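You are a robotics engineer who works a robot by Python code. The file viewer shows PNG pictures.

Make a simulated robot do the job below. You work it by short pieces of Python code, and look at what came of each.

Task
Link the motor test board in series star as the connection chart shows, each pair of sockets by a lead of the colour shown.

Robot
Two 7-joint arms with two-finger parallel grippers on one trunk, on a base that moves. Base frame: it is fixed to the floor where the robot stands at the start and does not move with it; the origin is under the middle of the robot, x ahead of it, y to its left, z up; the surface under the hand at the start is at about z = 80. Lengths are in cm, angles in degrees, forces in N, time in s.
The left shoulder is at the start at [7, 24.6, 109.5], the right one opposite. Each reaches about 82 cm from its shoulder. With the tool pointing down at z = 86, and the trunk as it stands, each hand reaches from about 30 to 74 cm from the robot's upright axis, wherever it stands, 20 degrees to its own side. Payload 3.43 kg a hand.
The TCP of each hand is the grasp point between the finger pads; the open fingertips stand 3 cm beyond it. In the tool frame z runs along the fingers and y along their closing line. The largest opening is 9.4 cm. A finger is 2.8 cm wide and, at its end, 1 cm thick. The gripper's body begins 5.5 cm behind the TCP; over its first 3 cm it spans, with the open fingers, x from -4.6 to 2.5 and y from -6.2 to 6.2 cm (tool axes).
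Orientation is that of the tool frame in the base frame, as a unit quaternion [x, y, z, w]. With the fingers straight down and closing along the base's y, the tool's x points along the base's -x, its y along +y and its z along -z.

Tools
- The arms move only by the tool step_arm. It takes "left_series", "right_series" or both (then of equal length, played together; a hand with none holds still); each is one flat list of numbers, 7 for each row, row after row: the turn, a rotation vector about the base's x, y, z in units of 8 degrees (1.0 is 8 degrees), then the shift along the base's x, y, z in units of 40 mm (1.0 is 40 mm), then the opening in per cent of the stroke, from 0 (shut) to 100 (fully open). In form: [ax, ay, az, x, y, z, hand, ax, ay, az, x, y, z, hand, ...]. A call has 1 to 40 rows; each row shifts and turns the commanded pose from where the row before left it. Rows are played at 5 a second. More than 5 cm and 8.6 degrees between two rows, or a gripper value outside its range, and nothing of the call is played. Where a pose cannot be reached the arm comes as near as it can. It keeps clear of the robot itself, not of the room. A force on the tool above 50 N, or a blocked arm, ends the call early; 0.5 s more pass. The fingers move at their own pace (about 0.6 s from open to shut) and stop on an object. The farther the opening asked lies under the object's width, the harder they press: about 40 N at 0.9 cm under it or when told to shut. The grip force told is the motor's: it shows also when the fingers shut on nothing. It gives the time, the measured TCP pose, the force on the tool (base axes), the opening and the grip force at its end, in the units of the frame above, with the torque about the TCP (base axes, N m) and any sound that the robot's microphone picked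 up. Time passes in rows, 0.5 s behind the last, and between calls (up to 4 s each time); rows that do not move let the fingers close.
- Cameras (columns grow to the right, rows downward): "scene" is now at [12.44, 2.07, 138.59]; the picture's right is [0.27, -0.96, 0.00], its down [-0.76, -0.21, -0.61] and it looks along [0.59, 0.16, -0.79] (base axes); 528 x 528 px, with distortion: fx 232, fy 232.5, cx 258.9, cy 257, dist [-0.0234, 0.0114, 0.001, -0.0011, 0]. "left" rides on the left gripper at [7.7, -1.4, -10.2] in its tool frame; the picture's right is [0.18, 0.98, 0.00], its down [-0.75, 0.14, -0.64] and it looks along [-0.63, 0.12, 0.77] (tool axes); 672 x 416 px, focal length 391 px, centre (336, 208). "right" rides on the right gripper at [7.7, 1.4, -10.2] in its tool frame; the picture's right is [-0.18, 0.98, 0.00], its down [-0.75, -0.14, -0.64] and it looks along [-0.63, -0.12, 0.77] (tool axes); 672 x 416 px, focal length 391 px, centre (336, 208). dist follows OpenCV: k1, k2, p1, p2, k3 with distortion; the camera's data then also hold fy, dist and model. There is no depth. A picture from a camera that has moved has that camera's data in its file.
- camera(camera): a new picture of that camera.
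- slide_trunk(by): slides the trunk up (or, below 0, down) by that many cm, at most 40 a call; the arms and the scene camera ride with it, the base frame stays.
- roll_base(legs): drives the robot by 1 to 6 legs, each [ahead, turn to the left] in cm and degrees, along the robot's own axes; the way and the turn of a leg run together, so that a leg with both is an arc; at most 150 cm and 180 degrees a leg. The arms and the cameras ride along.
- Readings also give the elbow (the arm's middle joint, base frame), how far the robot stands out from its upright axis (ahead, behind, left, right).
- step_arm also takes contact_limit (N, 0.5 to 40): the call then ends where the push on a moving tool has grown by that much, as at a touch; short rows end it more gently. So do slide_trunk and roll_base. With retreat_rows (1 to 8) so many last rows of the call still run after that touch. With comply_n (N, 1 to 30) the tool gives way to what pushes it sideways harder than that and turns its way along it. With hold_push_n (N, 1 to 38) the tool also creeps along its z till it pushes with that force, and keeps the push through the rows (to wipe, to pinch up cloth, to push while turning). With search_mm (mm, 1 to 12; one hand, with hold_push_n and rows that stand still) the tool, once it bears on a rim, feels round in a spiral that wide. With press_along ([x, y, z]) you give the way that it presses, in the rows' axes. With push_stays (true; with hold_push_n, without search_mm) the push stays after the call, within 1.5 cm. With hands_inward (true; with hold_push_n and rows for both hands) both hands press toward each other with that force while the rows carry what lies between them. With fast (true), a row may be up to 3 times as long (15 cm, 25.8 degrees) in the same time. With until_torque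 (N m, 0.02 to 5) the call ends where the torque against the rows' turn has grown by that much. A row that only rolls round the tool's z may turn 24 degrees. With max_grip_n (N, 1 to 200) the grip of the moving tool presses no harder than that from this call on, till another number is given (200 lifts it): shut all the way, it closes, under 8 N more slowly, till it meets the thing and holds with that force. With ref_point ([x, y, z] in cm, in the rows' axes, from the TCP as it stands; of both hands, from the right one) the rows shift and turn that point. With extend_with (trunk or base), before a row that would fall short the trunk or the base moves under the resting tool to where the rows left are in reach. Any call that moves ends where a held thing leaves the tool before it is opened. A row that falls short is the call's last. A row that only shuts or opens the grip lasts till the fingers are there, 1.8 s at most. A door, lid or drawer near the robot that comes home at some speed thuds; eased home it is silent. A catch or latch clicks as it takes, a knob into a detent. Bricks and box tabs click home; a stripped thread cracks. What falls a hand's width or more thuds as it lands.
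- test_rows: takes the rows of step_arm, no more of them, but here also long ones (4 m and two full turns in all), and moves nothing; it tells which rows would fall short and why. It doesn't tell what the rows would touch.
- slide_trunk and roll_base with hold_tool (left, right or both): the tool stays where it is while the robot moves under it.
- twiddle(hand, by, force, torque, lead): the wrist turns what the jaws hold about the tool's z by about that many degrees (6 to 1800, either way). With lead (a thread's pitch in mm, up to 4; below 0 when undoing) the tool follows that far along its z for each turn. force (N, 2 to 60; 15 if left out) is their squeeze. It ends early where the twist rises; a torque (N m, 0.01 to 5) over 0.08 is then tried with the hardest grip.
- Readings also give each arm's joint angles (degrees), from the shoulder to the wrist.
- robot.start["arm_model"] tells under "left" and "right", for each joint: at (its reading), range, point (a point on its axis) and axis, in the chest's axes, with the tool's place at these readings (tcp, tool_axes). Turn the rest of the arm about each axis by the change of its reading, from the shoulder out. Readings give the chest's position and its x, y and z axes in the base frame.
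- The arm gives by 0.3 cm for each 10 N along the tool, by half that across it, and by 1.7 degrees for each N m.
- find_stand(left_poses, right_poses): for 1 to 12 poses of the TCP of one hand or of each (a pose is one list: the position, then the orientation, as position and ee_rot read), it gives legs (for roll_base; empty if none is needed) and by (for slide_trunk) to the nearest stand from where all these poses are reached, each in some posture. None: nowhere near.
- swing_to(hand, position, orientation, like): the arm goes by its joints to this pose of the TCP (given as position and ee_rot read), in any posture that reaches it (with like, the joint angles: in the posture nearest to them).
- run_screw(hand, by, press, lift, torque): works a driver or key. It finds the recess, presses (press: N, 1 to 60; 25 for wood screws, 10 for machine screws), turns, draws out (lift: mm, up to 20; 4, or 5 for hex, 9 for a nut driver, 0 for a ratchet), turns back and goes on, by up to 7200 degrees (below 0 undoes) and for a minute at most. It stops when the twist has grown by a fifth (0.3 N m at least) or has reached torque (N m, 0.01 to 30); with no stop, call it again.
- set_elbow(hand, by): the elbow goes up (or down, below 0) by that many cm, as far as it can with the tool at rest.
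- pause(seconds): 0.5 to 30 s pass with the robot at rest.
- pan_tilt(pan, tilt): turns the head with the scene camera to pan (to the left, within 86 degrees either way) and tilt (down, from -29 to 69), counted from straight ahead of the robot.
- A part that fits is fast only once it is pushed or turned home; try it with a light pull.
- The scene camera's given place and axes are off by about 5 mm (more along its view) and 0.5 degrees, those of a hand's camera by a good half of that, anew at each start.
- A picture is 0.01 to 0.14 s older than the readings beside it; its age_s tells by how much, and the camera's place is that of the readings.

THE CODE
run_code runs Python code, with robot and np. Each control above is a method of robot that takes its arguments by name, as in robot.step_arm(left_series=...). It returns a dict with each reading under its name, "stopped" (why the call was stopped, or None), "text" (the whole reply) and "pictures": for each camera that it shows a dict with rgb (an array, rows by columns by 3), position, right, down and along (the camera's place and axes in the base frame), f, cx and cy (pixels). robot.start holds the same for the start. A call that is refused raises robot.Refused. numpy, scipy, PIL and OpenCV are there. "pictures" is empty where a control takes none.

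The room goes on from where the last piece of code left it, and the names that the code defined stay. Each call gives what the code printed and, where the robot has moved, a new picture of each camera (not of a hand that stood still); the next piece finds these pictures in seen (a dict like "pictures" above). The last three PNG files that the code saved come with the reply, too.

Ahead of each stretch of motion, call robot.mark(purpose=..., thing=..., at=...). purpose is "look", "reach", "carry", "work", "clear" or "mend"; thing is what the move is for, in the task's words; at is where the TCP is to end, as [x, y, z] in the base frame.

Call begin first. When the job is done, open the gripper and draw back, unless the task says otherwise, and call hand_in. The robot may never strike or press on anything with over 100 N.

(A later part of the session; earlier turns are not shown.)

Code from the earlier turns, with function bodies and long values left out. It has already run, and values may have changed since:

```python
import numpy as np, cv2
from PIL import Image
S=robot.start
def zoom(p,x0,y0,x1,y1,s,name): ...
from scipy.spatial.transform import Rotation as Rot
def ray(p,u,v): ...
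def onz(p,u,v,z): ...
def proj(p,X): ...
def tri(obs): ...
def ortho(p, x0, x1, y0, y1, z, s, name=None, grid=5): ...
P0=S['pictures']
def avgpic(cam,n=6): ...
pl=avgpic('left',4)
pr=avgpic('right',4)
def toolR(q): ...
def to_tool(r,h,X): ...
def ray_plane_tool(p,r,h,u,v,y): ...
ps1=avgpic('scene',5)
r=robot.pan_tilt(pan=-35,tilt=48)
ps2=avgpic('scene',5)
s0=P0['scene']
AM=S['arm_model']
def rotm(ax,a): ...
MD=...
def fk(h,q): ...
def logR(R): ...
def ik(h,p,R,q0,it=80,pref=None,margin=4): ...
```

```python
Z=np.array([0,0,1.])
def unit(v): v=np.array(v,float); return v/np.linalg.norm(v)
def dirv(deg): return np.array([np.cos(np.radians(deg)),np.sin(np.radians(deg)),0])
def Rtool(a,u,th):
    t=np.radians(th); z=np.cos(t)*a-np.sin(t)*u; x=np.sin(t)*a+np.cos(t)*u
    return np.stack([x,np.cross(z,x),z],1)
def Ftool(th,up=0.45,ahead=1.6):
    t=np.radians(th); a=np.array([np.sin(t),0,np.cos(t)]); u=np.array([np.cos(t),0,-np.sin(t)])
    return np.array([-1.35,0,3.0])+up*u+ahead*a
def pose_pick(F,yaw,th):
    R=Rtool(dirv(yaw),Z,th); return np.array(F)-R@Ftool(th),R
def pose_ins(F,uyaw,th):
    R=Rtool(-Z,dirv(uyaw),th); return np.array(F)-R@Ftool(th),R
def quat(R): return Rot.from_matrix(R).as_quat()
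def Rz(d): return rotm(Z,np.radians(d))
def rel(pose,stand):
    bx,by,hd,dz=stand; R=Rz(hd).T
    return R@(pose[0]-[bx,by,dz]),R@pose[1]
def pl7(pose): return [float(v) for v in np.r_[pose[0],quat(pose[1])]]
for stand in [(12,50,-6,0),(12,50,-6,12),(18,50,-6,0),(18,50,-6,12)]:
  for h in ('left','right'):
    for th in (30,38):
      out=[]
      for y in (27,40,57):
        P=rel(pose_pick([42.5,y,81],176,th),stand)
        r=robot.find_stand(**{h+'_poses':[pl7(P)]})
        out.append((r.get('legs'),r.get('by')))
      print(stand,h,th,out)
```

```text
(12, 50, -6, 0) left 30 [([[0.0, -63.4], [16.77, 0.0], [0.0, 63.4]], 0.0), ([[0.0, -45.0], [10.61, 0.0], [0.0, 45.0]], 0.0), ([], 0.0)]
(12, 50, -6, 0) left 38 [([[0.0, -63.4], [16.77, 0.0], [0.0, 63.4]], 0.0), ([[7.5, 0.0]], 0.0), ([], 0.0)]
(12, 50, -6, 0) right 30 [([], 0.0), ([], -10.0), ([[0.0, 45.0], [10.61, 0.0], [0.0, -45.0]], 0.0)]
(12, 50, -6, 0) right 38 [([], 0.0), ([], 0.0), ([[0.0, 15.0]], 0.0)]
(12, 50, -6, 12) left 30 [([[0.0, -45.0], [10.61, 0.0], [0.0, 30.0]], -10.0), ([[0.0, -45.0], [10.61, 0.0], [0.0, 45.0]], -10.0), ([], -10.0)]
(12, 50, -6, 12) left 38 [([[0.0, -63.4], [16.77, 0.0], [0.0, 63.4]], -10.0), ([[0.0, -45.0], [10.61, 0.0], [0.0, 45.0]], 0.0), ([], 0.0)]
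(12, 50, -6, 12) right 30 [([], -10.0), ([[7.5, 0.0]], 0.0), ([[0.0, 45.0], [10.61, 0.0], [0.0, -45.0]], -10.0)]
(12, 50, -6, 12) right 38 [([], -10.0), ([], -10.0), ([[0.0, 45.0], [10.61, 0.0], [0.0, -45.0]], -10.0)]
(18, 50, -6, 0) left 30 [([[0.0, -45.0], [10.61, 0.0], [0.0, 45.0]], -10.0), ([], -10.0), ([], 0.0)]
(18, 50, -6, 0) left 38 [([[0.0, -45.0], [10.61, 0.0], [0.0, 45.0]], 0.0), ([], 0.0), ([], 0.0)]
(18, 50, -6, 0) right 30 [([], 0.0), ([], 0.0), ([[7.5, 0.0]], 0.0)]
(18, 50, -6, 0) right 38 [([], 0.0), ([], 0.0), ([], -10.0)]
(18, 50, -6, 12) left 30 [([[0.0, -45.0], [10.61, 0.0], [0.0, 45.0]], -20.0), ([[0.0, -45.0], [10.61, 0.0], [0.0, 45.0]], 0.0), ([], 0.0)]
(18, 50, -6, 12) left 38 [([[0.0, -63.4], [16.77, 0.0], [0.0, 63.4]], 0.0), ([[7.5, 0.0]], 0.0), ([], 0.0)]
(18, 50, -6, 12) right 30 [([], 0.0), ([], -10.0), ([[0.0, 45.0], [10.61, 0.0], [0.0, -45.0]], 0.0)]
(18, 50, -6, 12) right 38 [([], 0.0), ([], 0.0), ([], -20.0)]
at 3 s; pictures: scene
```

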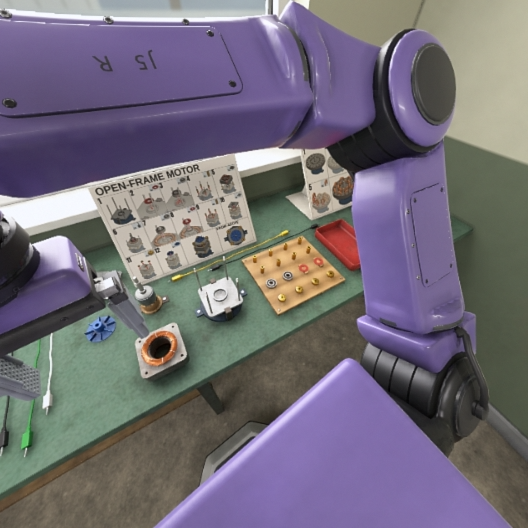

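```python
def corr(p,r,h,dpos):
    q=dict(p); q['position']=np.array(p['position'])+toolR(r[h+'_ee_rot'])@np.array(dpos); return q
plc=corr(pl,S,'left',[-0.28,0,0.5])
for z in (85,86):
    print('z',z)
    pts={}
    for nm,(u,v) in {'12':(456,376),'11':(656,432),'10':(847,485),'9':(1028,536),'F':(144,765),'4':(681,665),'3':(848,707),'2':(1009,747),'L1':(991,949),'L2':(891,928),'corner':(392,186)}.items():
        pts[nm]=onz(plc,400+u/4-.4,60+v/4-.4,z); print(nm,pts[nm].round(2))
print('foot corner',onz(plc,400+335/4,60+102/4,80).round(2))
# vertical edge of the board gives its height
c0=onz(plc,400+335/4,60+102/4,80); o,d=ray(plc,400+388/4,60+183/4)
t=((c0-o)[:2]@d[:2])/(d[:2]@d[:2]); print('top',o+t*d)
# chart top corners, from two scene views and vertical geometry
for nm,(u,v) in dict(br=(625/4,80+503/4),foot=(728/4,80+395/4)).items(): print(nm,onz(s0,u,v,80).round(1))
def on_plane(p,u,v,P,n):
    o,d=ray(p,u,v); return o+d*((np.array(P)-o)@n)/(d@n)
ey=dirv(84); br=onz(s0,625/4,80+503/4,80)
print('chart top right',on_plane(s0,625/4,80+150/4,br,ey).round(1))
bl=onz(ps2,60+550/2.8,60+507/2.8,80); print('chart2 br',bl.round(1),'top',on_plane(ps2,60+487/2.8,60+265/2.8,bl,ey).round(1))
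r=robot.test_rows(left_series=[0,0,0,0,-2,0,50, 0,-4,0,3,-2,-1,50]); print(r)
```

```text
z 85
12 [46.27 63.84 85.  ]
11 [46.84 69.34 85.  ]
10 [47.41 74.88 85.  ]
9 [48.   80.43 85.  ]
F [60.15 61.16 85.  ]
4 [53.7  74.23 85.  ]
3 [54.29 79.72 85.  ]
2 [54.87 85.26 85.  ]
L1 [63.24 91.15 85.  ]
L2 [62.87 87.26 85.  ]
corner [42.07 60.22 85.  ]
z 86
12 [45.75 63.2  86.  ]
11 [46.31 68.53 86.  ]
10 [46.86 73.89 86.  ]
9 [47.43 79.27 86.  ]
F [59.2  60.61 86.  ]
4 [52.95 73.27 86.  ]
3 [53.52 78.58 86.  ]
2 [54.08 83.94 86.  ]
L1 [62.18 89.64 86.  ]
L2 [61.83 85.88 86.  ]
corner [41.69 59.7  86.  ]
foot corner [42.25 60.57 80.  ]
top [42.31701773 60.51937513 84.30690423]
br [69.8 59.1 80. ]
foot [88.7 57.8 80. ]
chart top right [ 84.4  57.6 106.3]
chart2 br [ 62.3 -38.9  80. ] top [ 76.8 -40.4 106.1]
{'stopped': None, 'text': "left hand would fall short: row 1, 2 (row 1: the arm would meet the robot's body; short by 1.3 cm and 0.0 degrees; another posture of the arm reaches the last pose; with extend_with the robot looks for a place from which the rows are in reach)", 'left hand would fall short': "row 1, 2 (row 1: the arm would meet the robot's body; short by 1.3 cm and 0.0 degrees; another posture of the arm reaches the last pose; with extend_with the robot looks for a place from which the rows are in reach)", 'pictures': {}}
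at 3 s; pictures: scene
```

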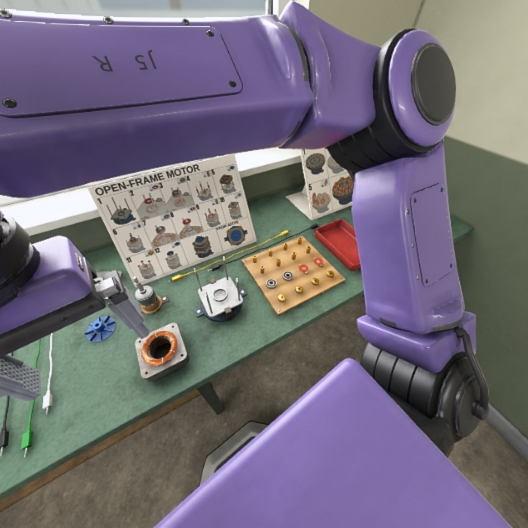

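```python
Z0={h:fk(h,[0]*7) for h in ('left','right')}
def wrap(a): return (np.array(a)+180)%360-180
def angle_about(ax,v0,v1):
    v0=v0-ax*(ax@v0); v1=v1-ax*(ax@v1); return np.degrees(np.arctan2(ax@np.cross(v0,v1),v0@v1))
CH=np.array([0.04,0,109.56])
def aik(h,p,R,psi):
    # p,R in chest frame; psi 0 elbow down, 90 out, 180 up ; returns list of q, elbow
    sg=1 if h=='left' else -1
    Sx=np.array([7,24.62*sg,0.]); W=p-19.0*R[:,2]; d=W-Sx; L=np.linalg.norm(d)
    u0=np.array([-3,0,-28.9]); f0=np.array([3,0,-33.5]); l1=np.linalg.norm(u0); l2=np.linalg.norm(f0)
    if L>l1+l2-0.3 or L<abs(l1-l2)+1: return []
    bend=np.degrees(np.arccos((L*L-l1*l1-l2*l2)/(2*l1*l2)))
    off=np.degrees(np.arctan2(3,28.9)+np.arctan2(3,33.5))
    q4=bend+off
    n=d/L; dn=unit(-Z-n*(-Z@n)); out=np.cross(n,dn)*sg
    e=np.cos(np.radians(psi))*dn+np.sin(np.radians(psi))*out
    a=(l1*l1-l2*l2+L*L)/(2*L); E=Sx+a*n+np.sqrt(l1*l1-a*a)*e
    R4=rotm(np.array([0,1.,0]),np.radians(q4)); w0=u0+R4@f0
    n0=unit(w0); e0=unit(u0-n0*(n0@u0))
    Rs=np.stack([n,e,np.cross(n,e)],1)@np.stack([n0,e0,np.cross(n0,e0)],1).T
    y,x,z=Rot.from_matrix(Rs).as_euler('YXZ',degrees=True)
    sols=[]
    for (y_,x_,z_) in ((y,x,z),(y+180,180-x,z+180)):
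        q1=wrap(-y_); q2=wrap(x_*sg); q3=wrap(z_*sg)
        Rw=(Rs@R4).T@R@np.diag([-1,1,-1.])
        a5=np.array([0,0,1.*sg]); a6=np.array([0,-0.866025,0.5*sg]); a7=np.array([0,0,1.])
        c=Rw[2,2]; cq=(c-0.25)/0.75
        if cq<-1: continue
        for s6 in (1,-1):
            q6=s6*np.degrees(np.arccos(min(1,cq))); R6=rotm(a6,np.radians(q6))
            q5=angle_about(a5,R6@a7,Rw@a7); R5=rotm(a5,np.radians(q5))
            R7=(R5@R6).T@Rw; q7=np.degrees(np.arctan2(R7[1,0],R7[0,0]))
            q=np.array([q1,q2,q3,q4,q5,q6,q7]); rg=MD[h]['rng']
            if np.all(q>=rg[:,0]) and np.all(q<=rg[:,1]): sols.append((q,E))
    return sols
def chest(pose,stand):
    p,R=rel(pose,stand); return p-CH,R
def table(h,pose,stand,psis=(60,90,110,130,150,170)):
    p,R=chest(pose,stand)
    for psi in psis:
        ss=aik(h,p,R,psi)
        if ss:
            E=Rz(stand[2])@(ss[0][1]+CH)+[stand[0],stand[1],stand[3]]
            print('  ',psi,'E',E.round(0),' | '.join(str(np.round(q).astype(int).tolist()) for q,E in ss), 'err %.1f'%np.linalg.norm(fk(h,ss[0][0])[0]-p))
st=(16,48,-15,0)
print('L near');table('left',pose_pick([44,27,81],176,30),st)
print('L ins 135');table('left',pose_ins([48,80,85],135,30),st)
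print('L ins 90');table('left',pose_ins([48,80,85],90,30),st)
print('R far');table('right',pose_pick([88,23,81],-4,30),st)
print('R ins -90');table('right',pose_ins([53,63,85],-96,30),st)
print('R ins -135');table('right',pose_ins([53,63,85],-135,30),st)
```

```text
L near
   60 E [52. 57. 97.] [61, -8, 105, 52, 63, 135, -155] | [61, -8, 105, 52, -16, -135, 126] err 0.1
   90 E [ 54.  56. 102.] [75, -8, 80, 52, 99, 119, -152] | [75, -8, 80, 52, 0, -119, 109] err 0.1
   110 E [ 54.  55. 105.] [84, -11, 64, 52, 120, 113, -156] | [84, -11, 64, 52, 14, -113, 98] err 0.1
   130 E [ 53.  53. 109.] [92, -16, 48, 52, 140, 110, -162] | [92, -16, 48, 52, 31, -110, 89] err 0.1
L ins 135
L ins 90
   60 E [16. 91. 95.] [-53, 30, -113, 136, 47, 134, 54] | [-53, 30, -113, 136, -33, -134, -27] err 0.1
   90 E [ 15.  95. 108.] [93, 141, 79, 136, 83, 97, 68] | [93, 141, 79, 136, -39, -97, -53] err 0.1
   110 E [ 17.  95. 117.] [67, 139, 91, 136, 103, 77, 67] | [67, 139, 91, 136, -34, -77, -70] err 0.1
   130 E [ 21.  93. 125.] [42, 142, 103, 136, 125, 62, 58] | [42, 142, 103, 136, -21, -62, -88] err 0.1
R far
   60 E [38. 10. 95.] [55, 19, 115, 71, -2, 51, -40] | [55, 19, 115, 71, -155, -51, 113] err 0.1
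   90 E [ 40.   8. 102.] [75, 22, 84, 71, 7, 46, -65] | [75, 22, 84, 71, -149, -46, 91] err 0.1
   110 E [ 42.   9. 107.] [87, 18, 64, 71, 12, 42, -83] | [87, 18, 64, 71, -146, -42, 76] err 0.1
   130 E [ 43.  12. 111.] [98, 11, 46, 71, 16, 36, -102] | [98, 11, 46, 71, -146, -36, 59] err 0.1
   150 E [ 44.  16. 115.] [106, 1, 29, 71, 16, 31, -124] | [106, 1, 29, 71, -148, -31, 41] err 0.1
   170 E [ 45.  21. 117.] [110, -10, 14, 71, 13, 26, -149] | [110, -10, 14, 71, -154, -26, 18] err 0.1
R ins -90
   60 E [43. 20. 97.] [63, -3, 103, 97, 40, 91, -147] | [63, -3, 103, 97, -86, -91, -21] err 0.1
   90 E [ 45.  18. 108.] [87, -1, 85, 97, 68, 66, -162] | [87, -1, 85, 97, -76, -66, -18] err 0.1
   110 E [ 45.  20. 115.] [102, -4, 74, 97, 89, 49, -166] | [102, -4, 74, 97, -66, -49, -11] err 0.1
   130 E [ 43.  23. 121.] [117, -10, 64, 97, 115, 34, -161] | [117, -10, 64, 97, -48, -34, 2] err 0.1
   150 E [ 40.  28. 126.] [131, -18, 55, 97, 156, 24, -137] | [131, -18, 55, 97, -12, -24, 31] err 0.1
R ins -135
   60 E [42. 22. 96.] [61, -7, 98, 104, 11, 103, 169] | [61, -7, 98, 104, -105, -103, -75] err 0.1
   90 E [ 45.  21. 108.] [87, -7, 84, 104, 38, 80, 146] | [87, -7, 84, 104, -96, -80, -80] err 0.1
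   110 E [ 45.  23. 115.] [103, -10, 76, 104, 54, 64, 133] | [103, -10, 76, 104, -92, -64, -81] err 0.1
   130 E [ 42.  26. 122.] [120, -15, 68, 104, 69, 47, 124] | [120, -15, 68, 104, -86, -47, -81] err 0.1
   150 E [ 38.  30. 127.] [136, -22, 62, 104, 87, 30, 118] | [136, -22, 62, 104, -78, -30, -77] err 0.1
at 3 s; pictures: none, as the robot has not moved
```

```python
zoom(ps1,0,0,528,528,2,'a.png')
ortho(ps1,-40,120,-30,220,0,4,'b.png',20)
ortho(s0,-40,120,-100,160,0,4,'c.png',20)
```

```text
at 3 s; pictures: a.png, b.png, c.png
```

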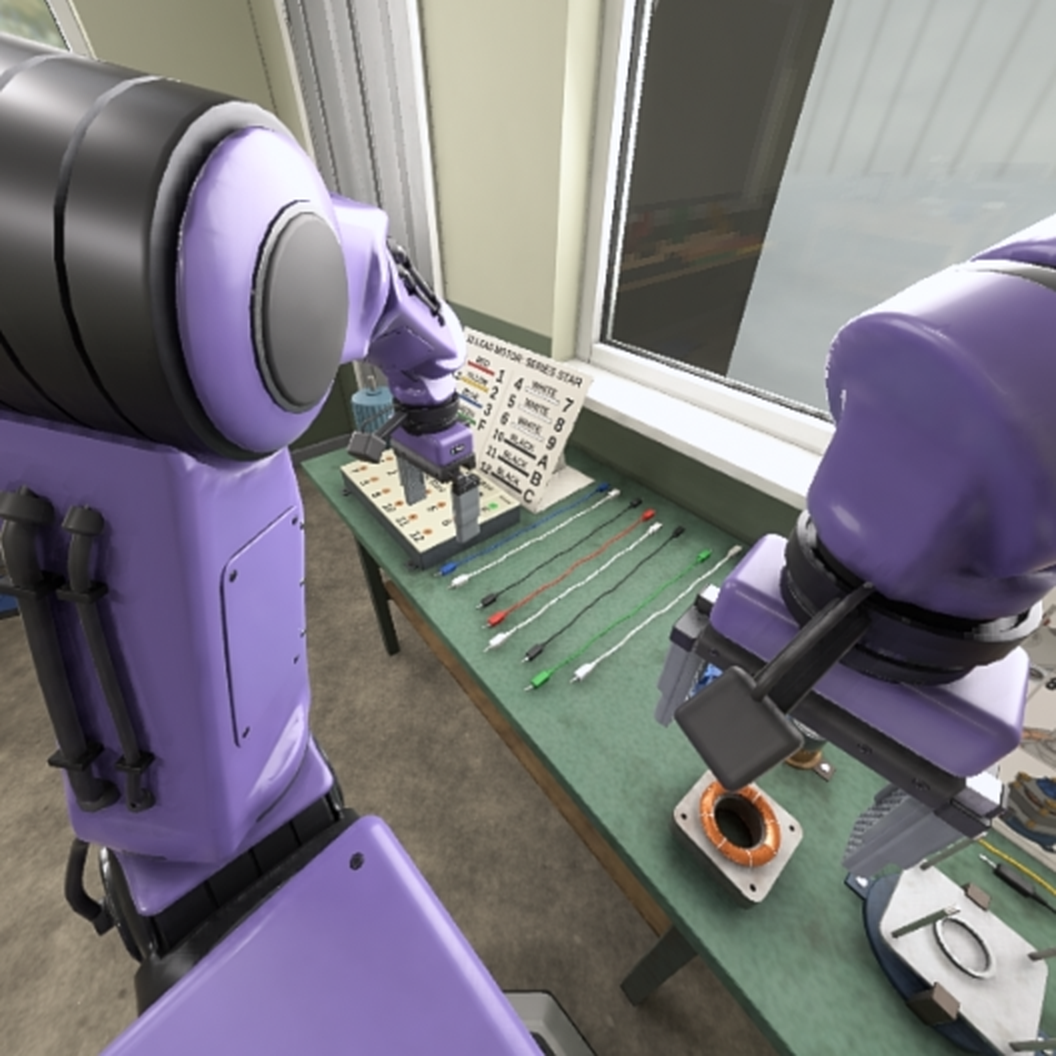

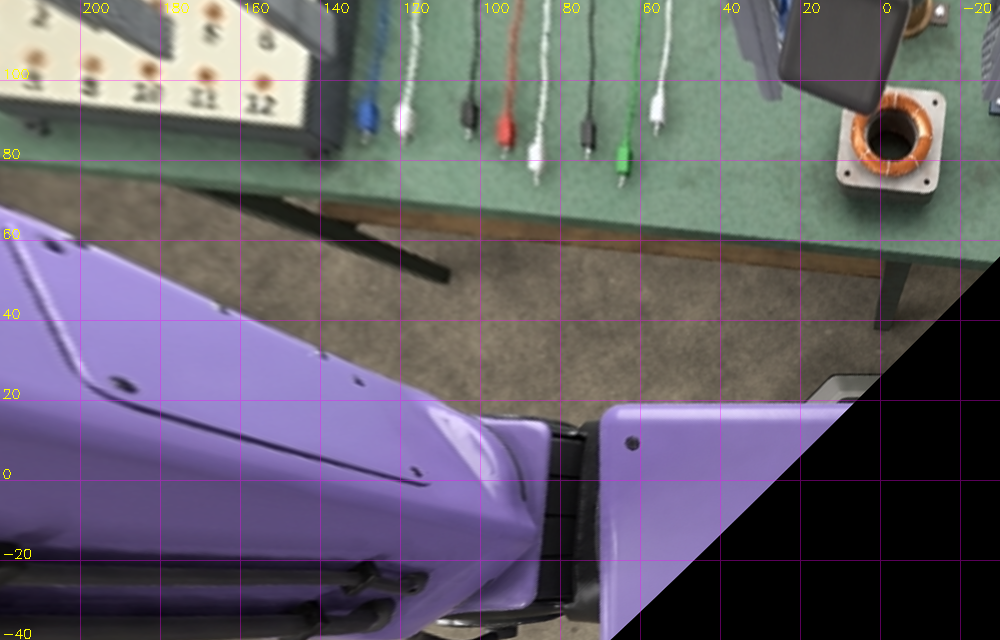

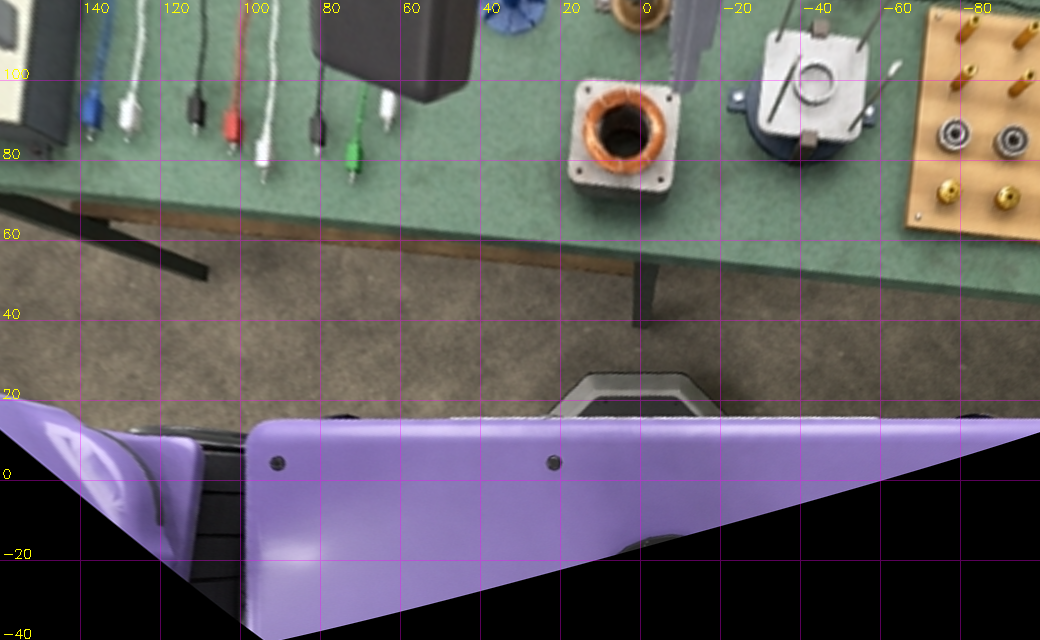

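```python
robot.mark(purpose='reach',thing='leads beside the motor test board',at=[57,82,106.8])
r=robot.roll_base(legs=[[0,72],[44.5,0],[0,-80]]); print(r['text'])
r=robot.pan_tilt(pan=28,tilt=45)
LAST=r
```

```text
time: 12.8
left_position: [58.33, 80.65, 106.8]
left_ee_rot: [0.086, 0.996, 0.0, 0.0]
left_contact_force: [-0.3, 0.5, -0.8]
left_torque: [-0.01, 0.0, 0.0]
left_width: 9.41
left_finger_force: 0.1
left_joint angles: [169.7, -5.6, -40.0, 111.6, 33.4, -76.1, -22.9]
left_elbow: [32.12, 63.52, 137.66]
right_position: [42.99, 41.94, 116.49]
right_ee_rot: [0.087, 0.996, 0.0, 0.0]
right_contact_force: [0.7, 0.2, 1.3]
right_torque: [-0.01, 0.01, -0.05]
right_width: 9.39
right_finger_force: 0.0
right_joint angles: [141.9, 13.8, 88.1, 100.0, 104.8, 112.1, -130.5]
right_elbow: [32.91, 9.8, 132.13]
trunk travel left (down, up): [-67.5, 16.5]
robot x, y, heading: [13.57, 42.67, -10.2]
stands out: [42.8, 27.2, 51.4, 33.8]
chest position: [13.53, 42.56, 109.5]
chest axes: [[0.9847, -0.1744, -0.0001], [0.1744, 0.9847, -0.0002], [0.0001, 0.0002, 1.0]]
head pan, tilt: [-35.0, 48.0]
at 15 s; pictures: scene, right, left
```

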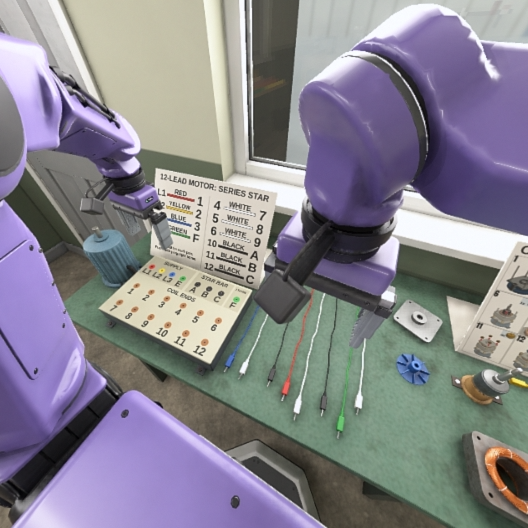

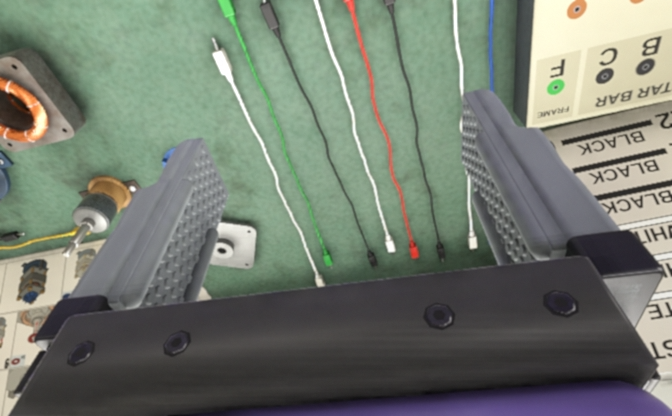

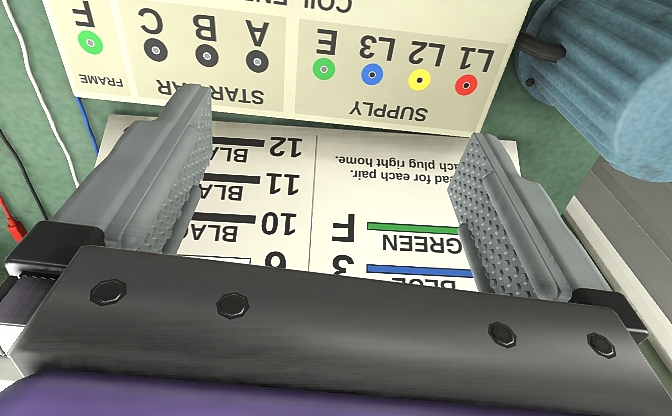

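```python
def shot(cam,n=3):
    rs=[robot.camera(camera=cam) for i in range(n)]
    p=dict(rs[-1]['pictures'][cam]); p['rgb']=np.mean([q['pictures'][cam]['rgb'].astype(float) for q in rs],0).round().astype(np.uint8)
    p['cam']=cam; p['r']={k:v for k,v in rs[-1].items() if k not in('pictures',)}
    return p
A_l=shot('left',4); A_r=shot('right',4); A_s=shot('scene',5)
print(A_l['r'].keys())
for p,rr,h in ((pl,S,'left'),(A_l,LAST,'left'),(pr,S,'right'),(A_r,LAST,'right')):
    R=toolR(rr[h+'_ee_rot']); print(h,to_tool(rr,h,p['position']).round(3),(p['along']@R).round(4),(p['right']@R).round(4))
zoom(A_s,70,160,400,450,3.6,'a.png')
ortho(A_s,35,100,10,115,84.5,11,'b.png',5)
ortho(A_r,35,100,10,75,80.6,14,'c.png',5)
```

```text
dict_keys(['stopped', 'text', 'taken'])
left [  7.66  -1.52 -10.31] [-0.6305  0.1186  0.7671] [0.1849 0.9827 0.    ]
left [  7.882  -1.605 -10.19 ] [-0.6322  0.1155  0.7662] [0.1829 0.9831 0.0027]
right [  7.74   1.51 -10.14] [-0.6307 -0.1178  0.767 ] [-0.1851  0.9828 -0.0013]
right [  7.801   1.571 -10.13 ] [-0.6301 -0.1186  0.7674] [-1.848e-01  9.828e-01  1.000e-04]
at 15 s; pictures: a.png, b.png, c.png
```

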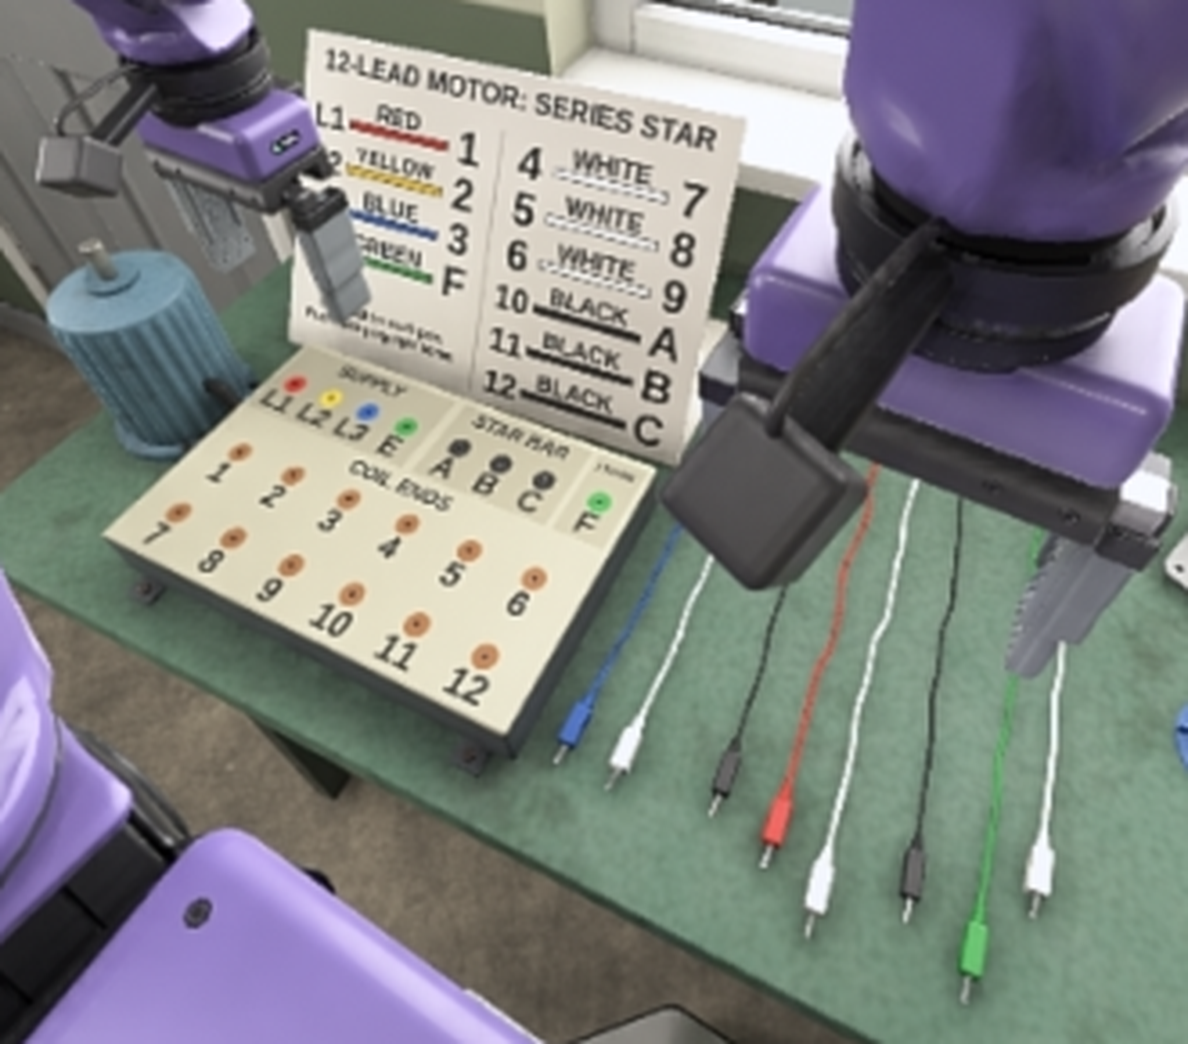

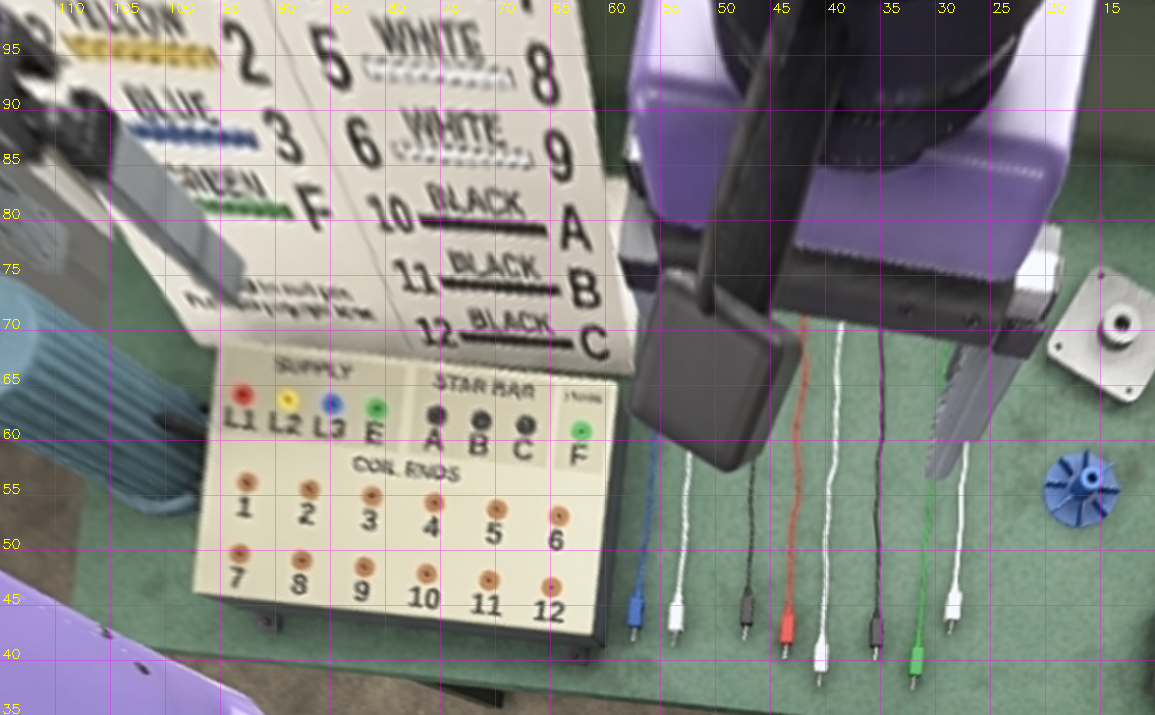

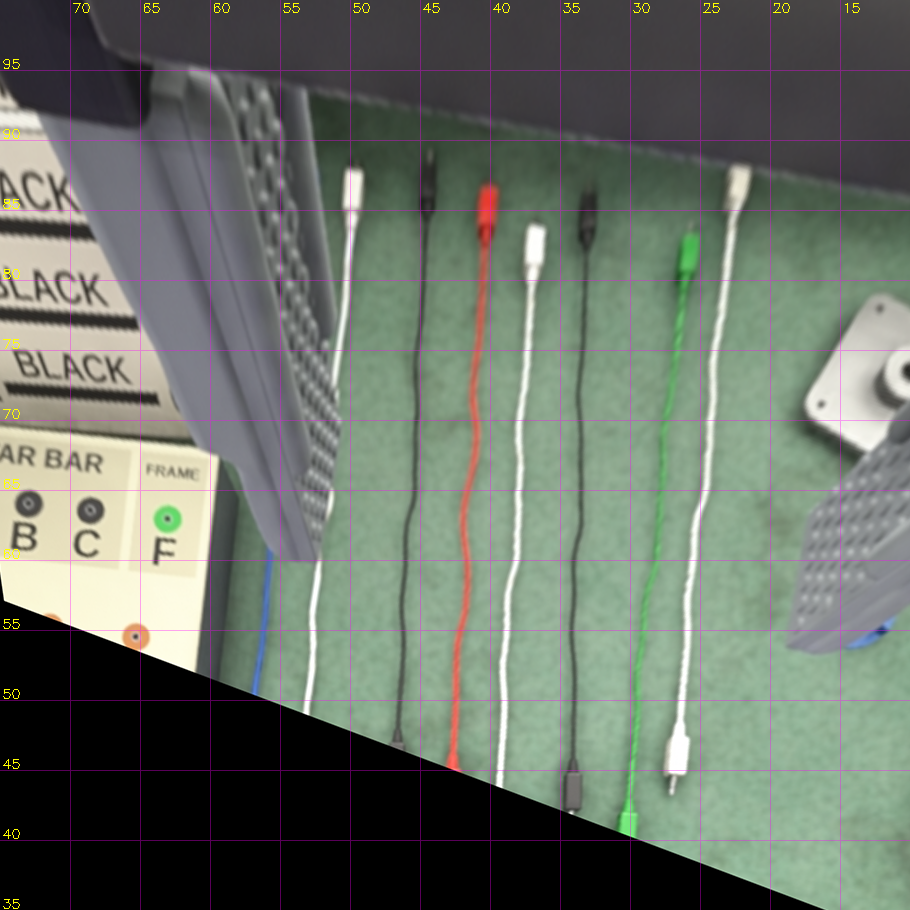

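```python
from scipy.optimize import least_squares
from scipy import ndimage as ndi
for p,c in ((pl,'left'),(pr,'right'),(ps1,'scene'),(ps2,'scene'),(s0,'scene')): p['cam']=c
CAL={'left':np.zeros(6),'right':np.zeros(6),'scene':np.zeros(6)}
def camR(p):
    R=np.stack([p['right'],p['down'],p['along']],1); U,_,Vt=np.linalg.svd(R); return U@Vt
def cal(p,d=None):
    d=CAL[p['cam']] if d is None else d
    R=camR(p); q=dict(p); q['position']=np.array(p['position'])+R@d[:3]
    R2=R@Rot.from_rotvec(np.radians(d[3:])).as_matrix(); q['right'],q['down'],q['along']=R2.T
    return q
def patch(p,C,half,s):
    g=(np.arange(int(2*half*s))+0.5)/s-half
    XX,YY=np.meshgrid(C[0]-g,C[1]-g,indexing='ij')
    uv=proj(p,np.stack([XX.ravel(),YY.ravel(),np.full(XX.size,C[2])],1)).astype(np.float32)
    return cv2.remap(np.ascontiguousarray(p['rgb']),uv[:,0].reshape(XX.shape),uv[:,1].reshape(XX.shape),cv2.INTER_CUBIC)
def ring(p,C,rad=0.85,search=1.2,s=30):
    # finds the coloured ring near C in the plane z=C[2]; returns centre, radius, share of edge seen
    half=rad+search+0.6; im=patch(p,C,half,s).astype(np.float32); n=im.shape[0]
    g=cv2.GaussianBlur(im,(0,0),1.5)
    gy=np.stack([cv2.Sobel(g[...,k],cv2.CV_32F,0,1) for k in range(3)],-1); gx=np.stack([cv2.Sobel(g[...,k],cv2.CV_32F,1,0) for k in range(3)],-1)
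    gy=np.clip(gy.sum(-1),-150,150); gx=np.clip(gx.sum(-1),-150,150)
    k=int(rad*s+6); yy,xx=np.mgrid[-k:k+1,-k:k+1]; rr=np.hypot(xx,yy)+1e-6; w=np.exp(-((rr-rad*s)/2.5)**2)
    sc=cv2.filter2D(gx,-1,(w*xx/rr).astype(np.float32))+cv2.filter2D(gy,-1,(w*yy/rr).astype(np.float32))
    yy,xx=np.mgrid[:n,:n]; sc[np.hypot(xx-n/2,yy-n/2)>search*s]=-1e9
    cy,cx=np.unravel_index(np.argmax(sc),sc.shape); c=np.array([cx,cy,rad*s],float)
    G=g.sum(-1)
    for it in range(2):
        an=np.radians(np.arange(0,360,5)); rs=np.arange(c[2]-7,c[2]+7,0.25)
        pr_=ndi.map_coordinates(G,[c[1]+np.sin(an)[:,None]*rs,c[0]+np.cos(an)[:,None]*rs],order=3)
        d=np.gradient(pr_,axis=1); m=d.max(1); w=np.clip(d-0.5*m[:,None],0,None)
        re=(w*rs).sum(1)/(w.sum(1)+1e-9); ok=m>0.35*np.percentile(m,75)
        P=np.stack([c[0]+np.cos(an)*re,c[1]+np.sin(an)*re],1)[ok]
        if len(P)<8: return None
        f=least_squares(lambda v:np.hypot(*(P-v[:2]).T)-v[2],c,loss='cauchy',f_scale=0.7); c=f.x
    inl=(np.abs(f.fun)<1.5).sum()/72
    return np.array([C[0]+half-(c[1]+0.5)/s,C[1]+half-(c[0]+0.5)/s,C[2]]),c[2]/s,inl
names=['7','8','9','10','11','12','1','2','3','4','5','6','L1','L2','L3','E','A','B','C','F']
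px=[(178,513),(233,538),(291,565),(352,594),(417,625),(485,657),(240,452),(293,475),(348,499),(407,524),(469,551),(535,579),(295,383),(331,397),(368,412),(407,427),(459,447),(501,463),(544,481),(599,502)]
OBS=[]
SK={}
for n,(u,v) in zip(names,px):
    C=onz(A_s,70+u/3.6-.4,160+v/3.6-.4,84.5); SK[n]=C
use={'A_s':(A_s,names,(0,0)),'A_l':(A_l,['L1','L2','L3','E','A','B','C','F'],(-0.3,-1.3)),'A_r':(A_r,['B','C','F','6'],(-0.3,-1.2)),'pl':(pl,['11','10','9','3','2','F','L1'],(-0.2,-1.0)),'s0':(s0,['7','8','9','10','11','12','F','4'],(0.5,1.5))}
for k,(p,ns,off) in use.items():
    for n in ns:
        o=ring(p,SK[n]+[off[0],off[1],0],search=1.6)
        print(k,n,o[0].round(2),round(o[1],2),round(o[2],2))
        if o[2]>0.5: OBS.append((p,n,proj(p,o[0])[0]))
```

```text
A_s 7 [49.68 93.22 84.5 ] 0.87 0.88
A_s 8 [49.11 87.59 84.5 ] 0.9 0.94
A_s 9 [48.47 81.88 84.5 ] 0.88 0.89
A_s 10 [47.86 76.23 84.5 ] 0.9 1.0
A_s 11 [47.24 70.54 84.5 ] 0.91 0.93
A_s 12 [46.63 64.9  84.5 ] 0.91 1.0
A_s 1 [56.19 92.55 84.5 ] 0.86 0.97
A_s 2 [55.49 86.85 84.5 ] 0.85 0.74
A_s 3 [54.92 81.18 84.5 ] 0.88 0.89
A_s 4 [54.34 75.57 84.5 ] 0.87 0.92
A_s 5 [53.72 69.85 84.5 ] 0.91 0.94
A_s 6 [53.09 64.22 84.5 ] 0.9 0.93
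A_s L1 [64.09 92.85 84.5 ] 0.84 0.83
A_s L2 [63.87 87.72 84.5 ] 2.15 0.21
A_s L3 [63.27 84.83 84.5 ] 0.88 0.96
A_s E [62.89 80.78 84.5 ] 0.89 0.86
A_s A [62.26 75.31 84.5 ] 0.9 0.9
A_s B [61.78 71.27 84.5 ] 0.9 0.89
A_s C [61.36 67.22 84.5 ] 0.89 0.94
A_s F [60.81 62.16 84.5 ] 0.91 0.79
A_l L1 [63.59 91.61 84.5 ] 0.93 1.0
A_l L2 [62.83 87.02 84.5 ] 0.87 0.31
A_l L3 [62.77 83.5  84.5 ] 0.92 1.0
A_l E [62.36 79.44 84.5 ] 0.93 1.0
A_l A [61.81 73.94 84.5 ] 0.93 1.0
A_l B [61.39 69.88 84.5 ] 0.93 1.0
A_l C [60.99 65.82 84.5 ] 0.93 1.0
A_l F [60.47 60.75 84.5 ] 0.93 1.0
A_r B [61.62 70.58 84.5 ] 0.88 1.0
A_r C [61.18 66.55 84.5 ] 0.87 1.0
A_r F [60.62 61.51 84.5 ] 0.89 1.0
A_r 6 [52.92 63.58 84.5 ] 0.89 0.79
pl 11 [47.07 70.11 84.5 ] 0.92 1.0
pl 10 [47.66 75.81 84.5 ] 0.92 1.0
pl 9 [48.24 81.52 84.5 ] 0.91 1.0
pl 3 [54.74 80.84 84.5 ] 0.9 1.0
pl 2 [55.33 86.55 84.5 ] 0.92 1.0
pl F [60.78 61.71 84.5 ] 0.92 0.99
pl L1 [63.96 92.63 84.5 ] 0.92 0.93
s0 7 [50.13 94.2  84.5 ] 0.8 0.69
s0 8 [49.43 88.47 84.5 ] 0.84 0.83
s0 9 [48.85 82.78 84.5 ] 0.81 0.88
s0 10 [48.2  77.07 84.5 ] 0.82 0.96
s0 11 [47.57 71.4  84.5 ] 0.82 0.74
s0 12 [46.92 65.7  84.5 ] 0.85 0.65
s0 F [61.18 62.97 84.5 ] 0.78 0.76
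s0 4 [54.73 76.39 84.5 ] 0.79 0.83
at 15 s; pictures: none, as the robot has not moved
```

```python
def board_pts(b):
    o=np.array([b[0],b[1],b[2]]); ed=dirv(b[3]); es=dirv(b[3]-90); P={}
    for i in range(6):
        P[str(7+i)]=o+es*b[4]*i; P[str(1+i)]=o+es*b[4]*i+ed*b[5]
    for j,n in enumerate(names[12:]): P[n]=o+es*b[7+j]+ed*b[6]
    return P
B=np.array([49.3,91.8,85,-6,5.6,6.5,14.3,-1,3,7,11,16.4,20.4,24.4,29.4])
NOM={h:None for h in ('left','right')}
def nomcam(h):
    s=-1 if h=='left' else 1
    al=np.array([-0.6305,-0.1184*s,0.7671]); rt=np.array([-0.1849*s,0.9828,0]); rt=unit(rt-al*(al@rt)/(al@al)); al=unit(al)
    return dict(position=np.array([7.7,1.45*s,-10.2]),right=rt,down=np.cross(al,rt),along=al,f=391.1,cx=336.,cy=208.,cam=h)
NOM={h:nomcam(h) for h in ('left','right')}
zoom(A_l,430,115,510,195,12,'a.png'); zoom(A_l,170,70,250,170,10,'b.png'); 
im=np.hstack([np.array(Image.fromarray(A_r['rgb'][125:225,160:250]).resize((810,900),Image.LANCZOS)),np.array(Image.fromarray(A_r['rgb'][75:175,430:520]).resize((810,900),Image.LANCZOS))]); Image.fromarray(im).save('c.png')
def bundle(verbose=True):
    global B,SK
    pics=[]
    for p,n,uv in OBS:
        if not any(p is q for q in pics): pics.append(p)
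    cams=['left','right','scene']
    def res(v):
        b=v[:15]; P=board_pts(b); C={c:v[15+6*i:21+6*i] for i,c in enumerate(cams)}; out=[]
        for i,p in enumerate(pics):
            e=v[33+6*i:39+6*i]; q=cal(p,C[p['cam']]+e)
            ob=[(n,uv) for pp,n,uv in OBS if pp is p]
            out.append(((proj(q,[P[n] for n,_ in ob])-np.array([uv for _,uv in ob]))/0.2).ravel())
            out.append(e/np.array([SIGT]*3+[SIGR]*3))
        for c in cams:
            s=np.array([.45,.45,.8,.5,.5,.5])*(1 if c=='scene' else .58); out.append(C[c]/s)
        for h,X,uv,sg in FOBS: out.append((proj(cal(NOM[h],C[h]),X)[0]-uv)/sg)
        for z,sg in ZOBS: out.append([(b[2]-z)/sg])
        return np.concatenate(out)
    v=np.r_[B,CAL['left'],CAL['right'],CAL['scene'],np.zeros(6*len(pics))]
    f=least_squares(res,v,loss='soft_l1',f_scale=2); B=f.x[:15]; SK=board_pts(B)
    for i,c in enumerate(cams): CAL[c]=f.x[15+6*i:21+6*i]
    sd=np.sqrt(np.diag(np.linalg.inv(f.jac.T@f.jac)))
    if verbose:
        print('B',B.round(2),'sd',sd[:5].round(2),'rms',np.sqrt(np.mean(f.fun**2)).round(2))
        for i,c in enumerate(cams): print(c,CAL[c].round(2),sd[15+6*i:21+6*i].round(2))
        print(f.x[33:].reshape(-1,6).round(2)[-12:])
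FOBS=[]; ZOBS=[]; SIGT=0.06; SIGR=0.1
bundle()
```

```text
Traceback (most recent call last):
  File "code14", line 44, in <module>
    bundle()
    ~~~~~~^^
  File "code14", line 38, in bundle
    sd=np.sqrt(np.diag(np.linalg.inv(f.jac.T@f.jac)))
                       ~~~~~~~~~~~~~^^^^^^^^^^^^^^^
numpy.linalg.LinAlgError: Singular matrix
at 15 s; pictures: a.png, b.png, c.png
```

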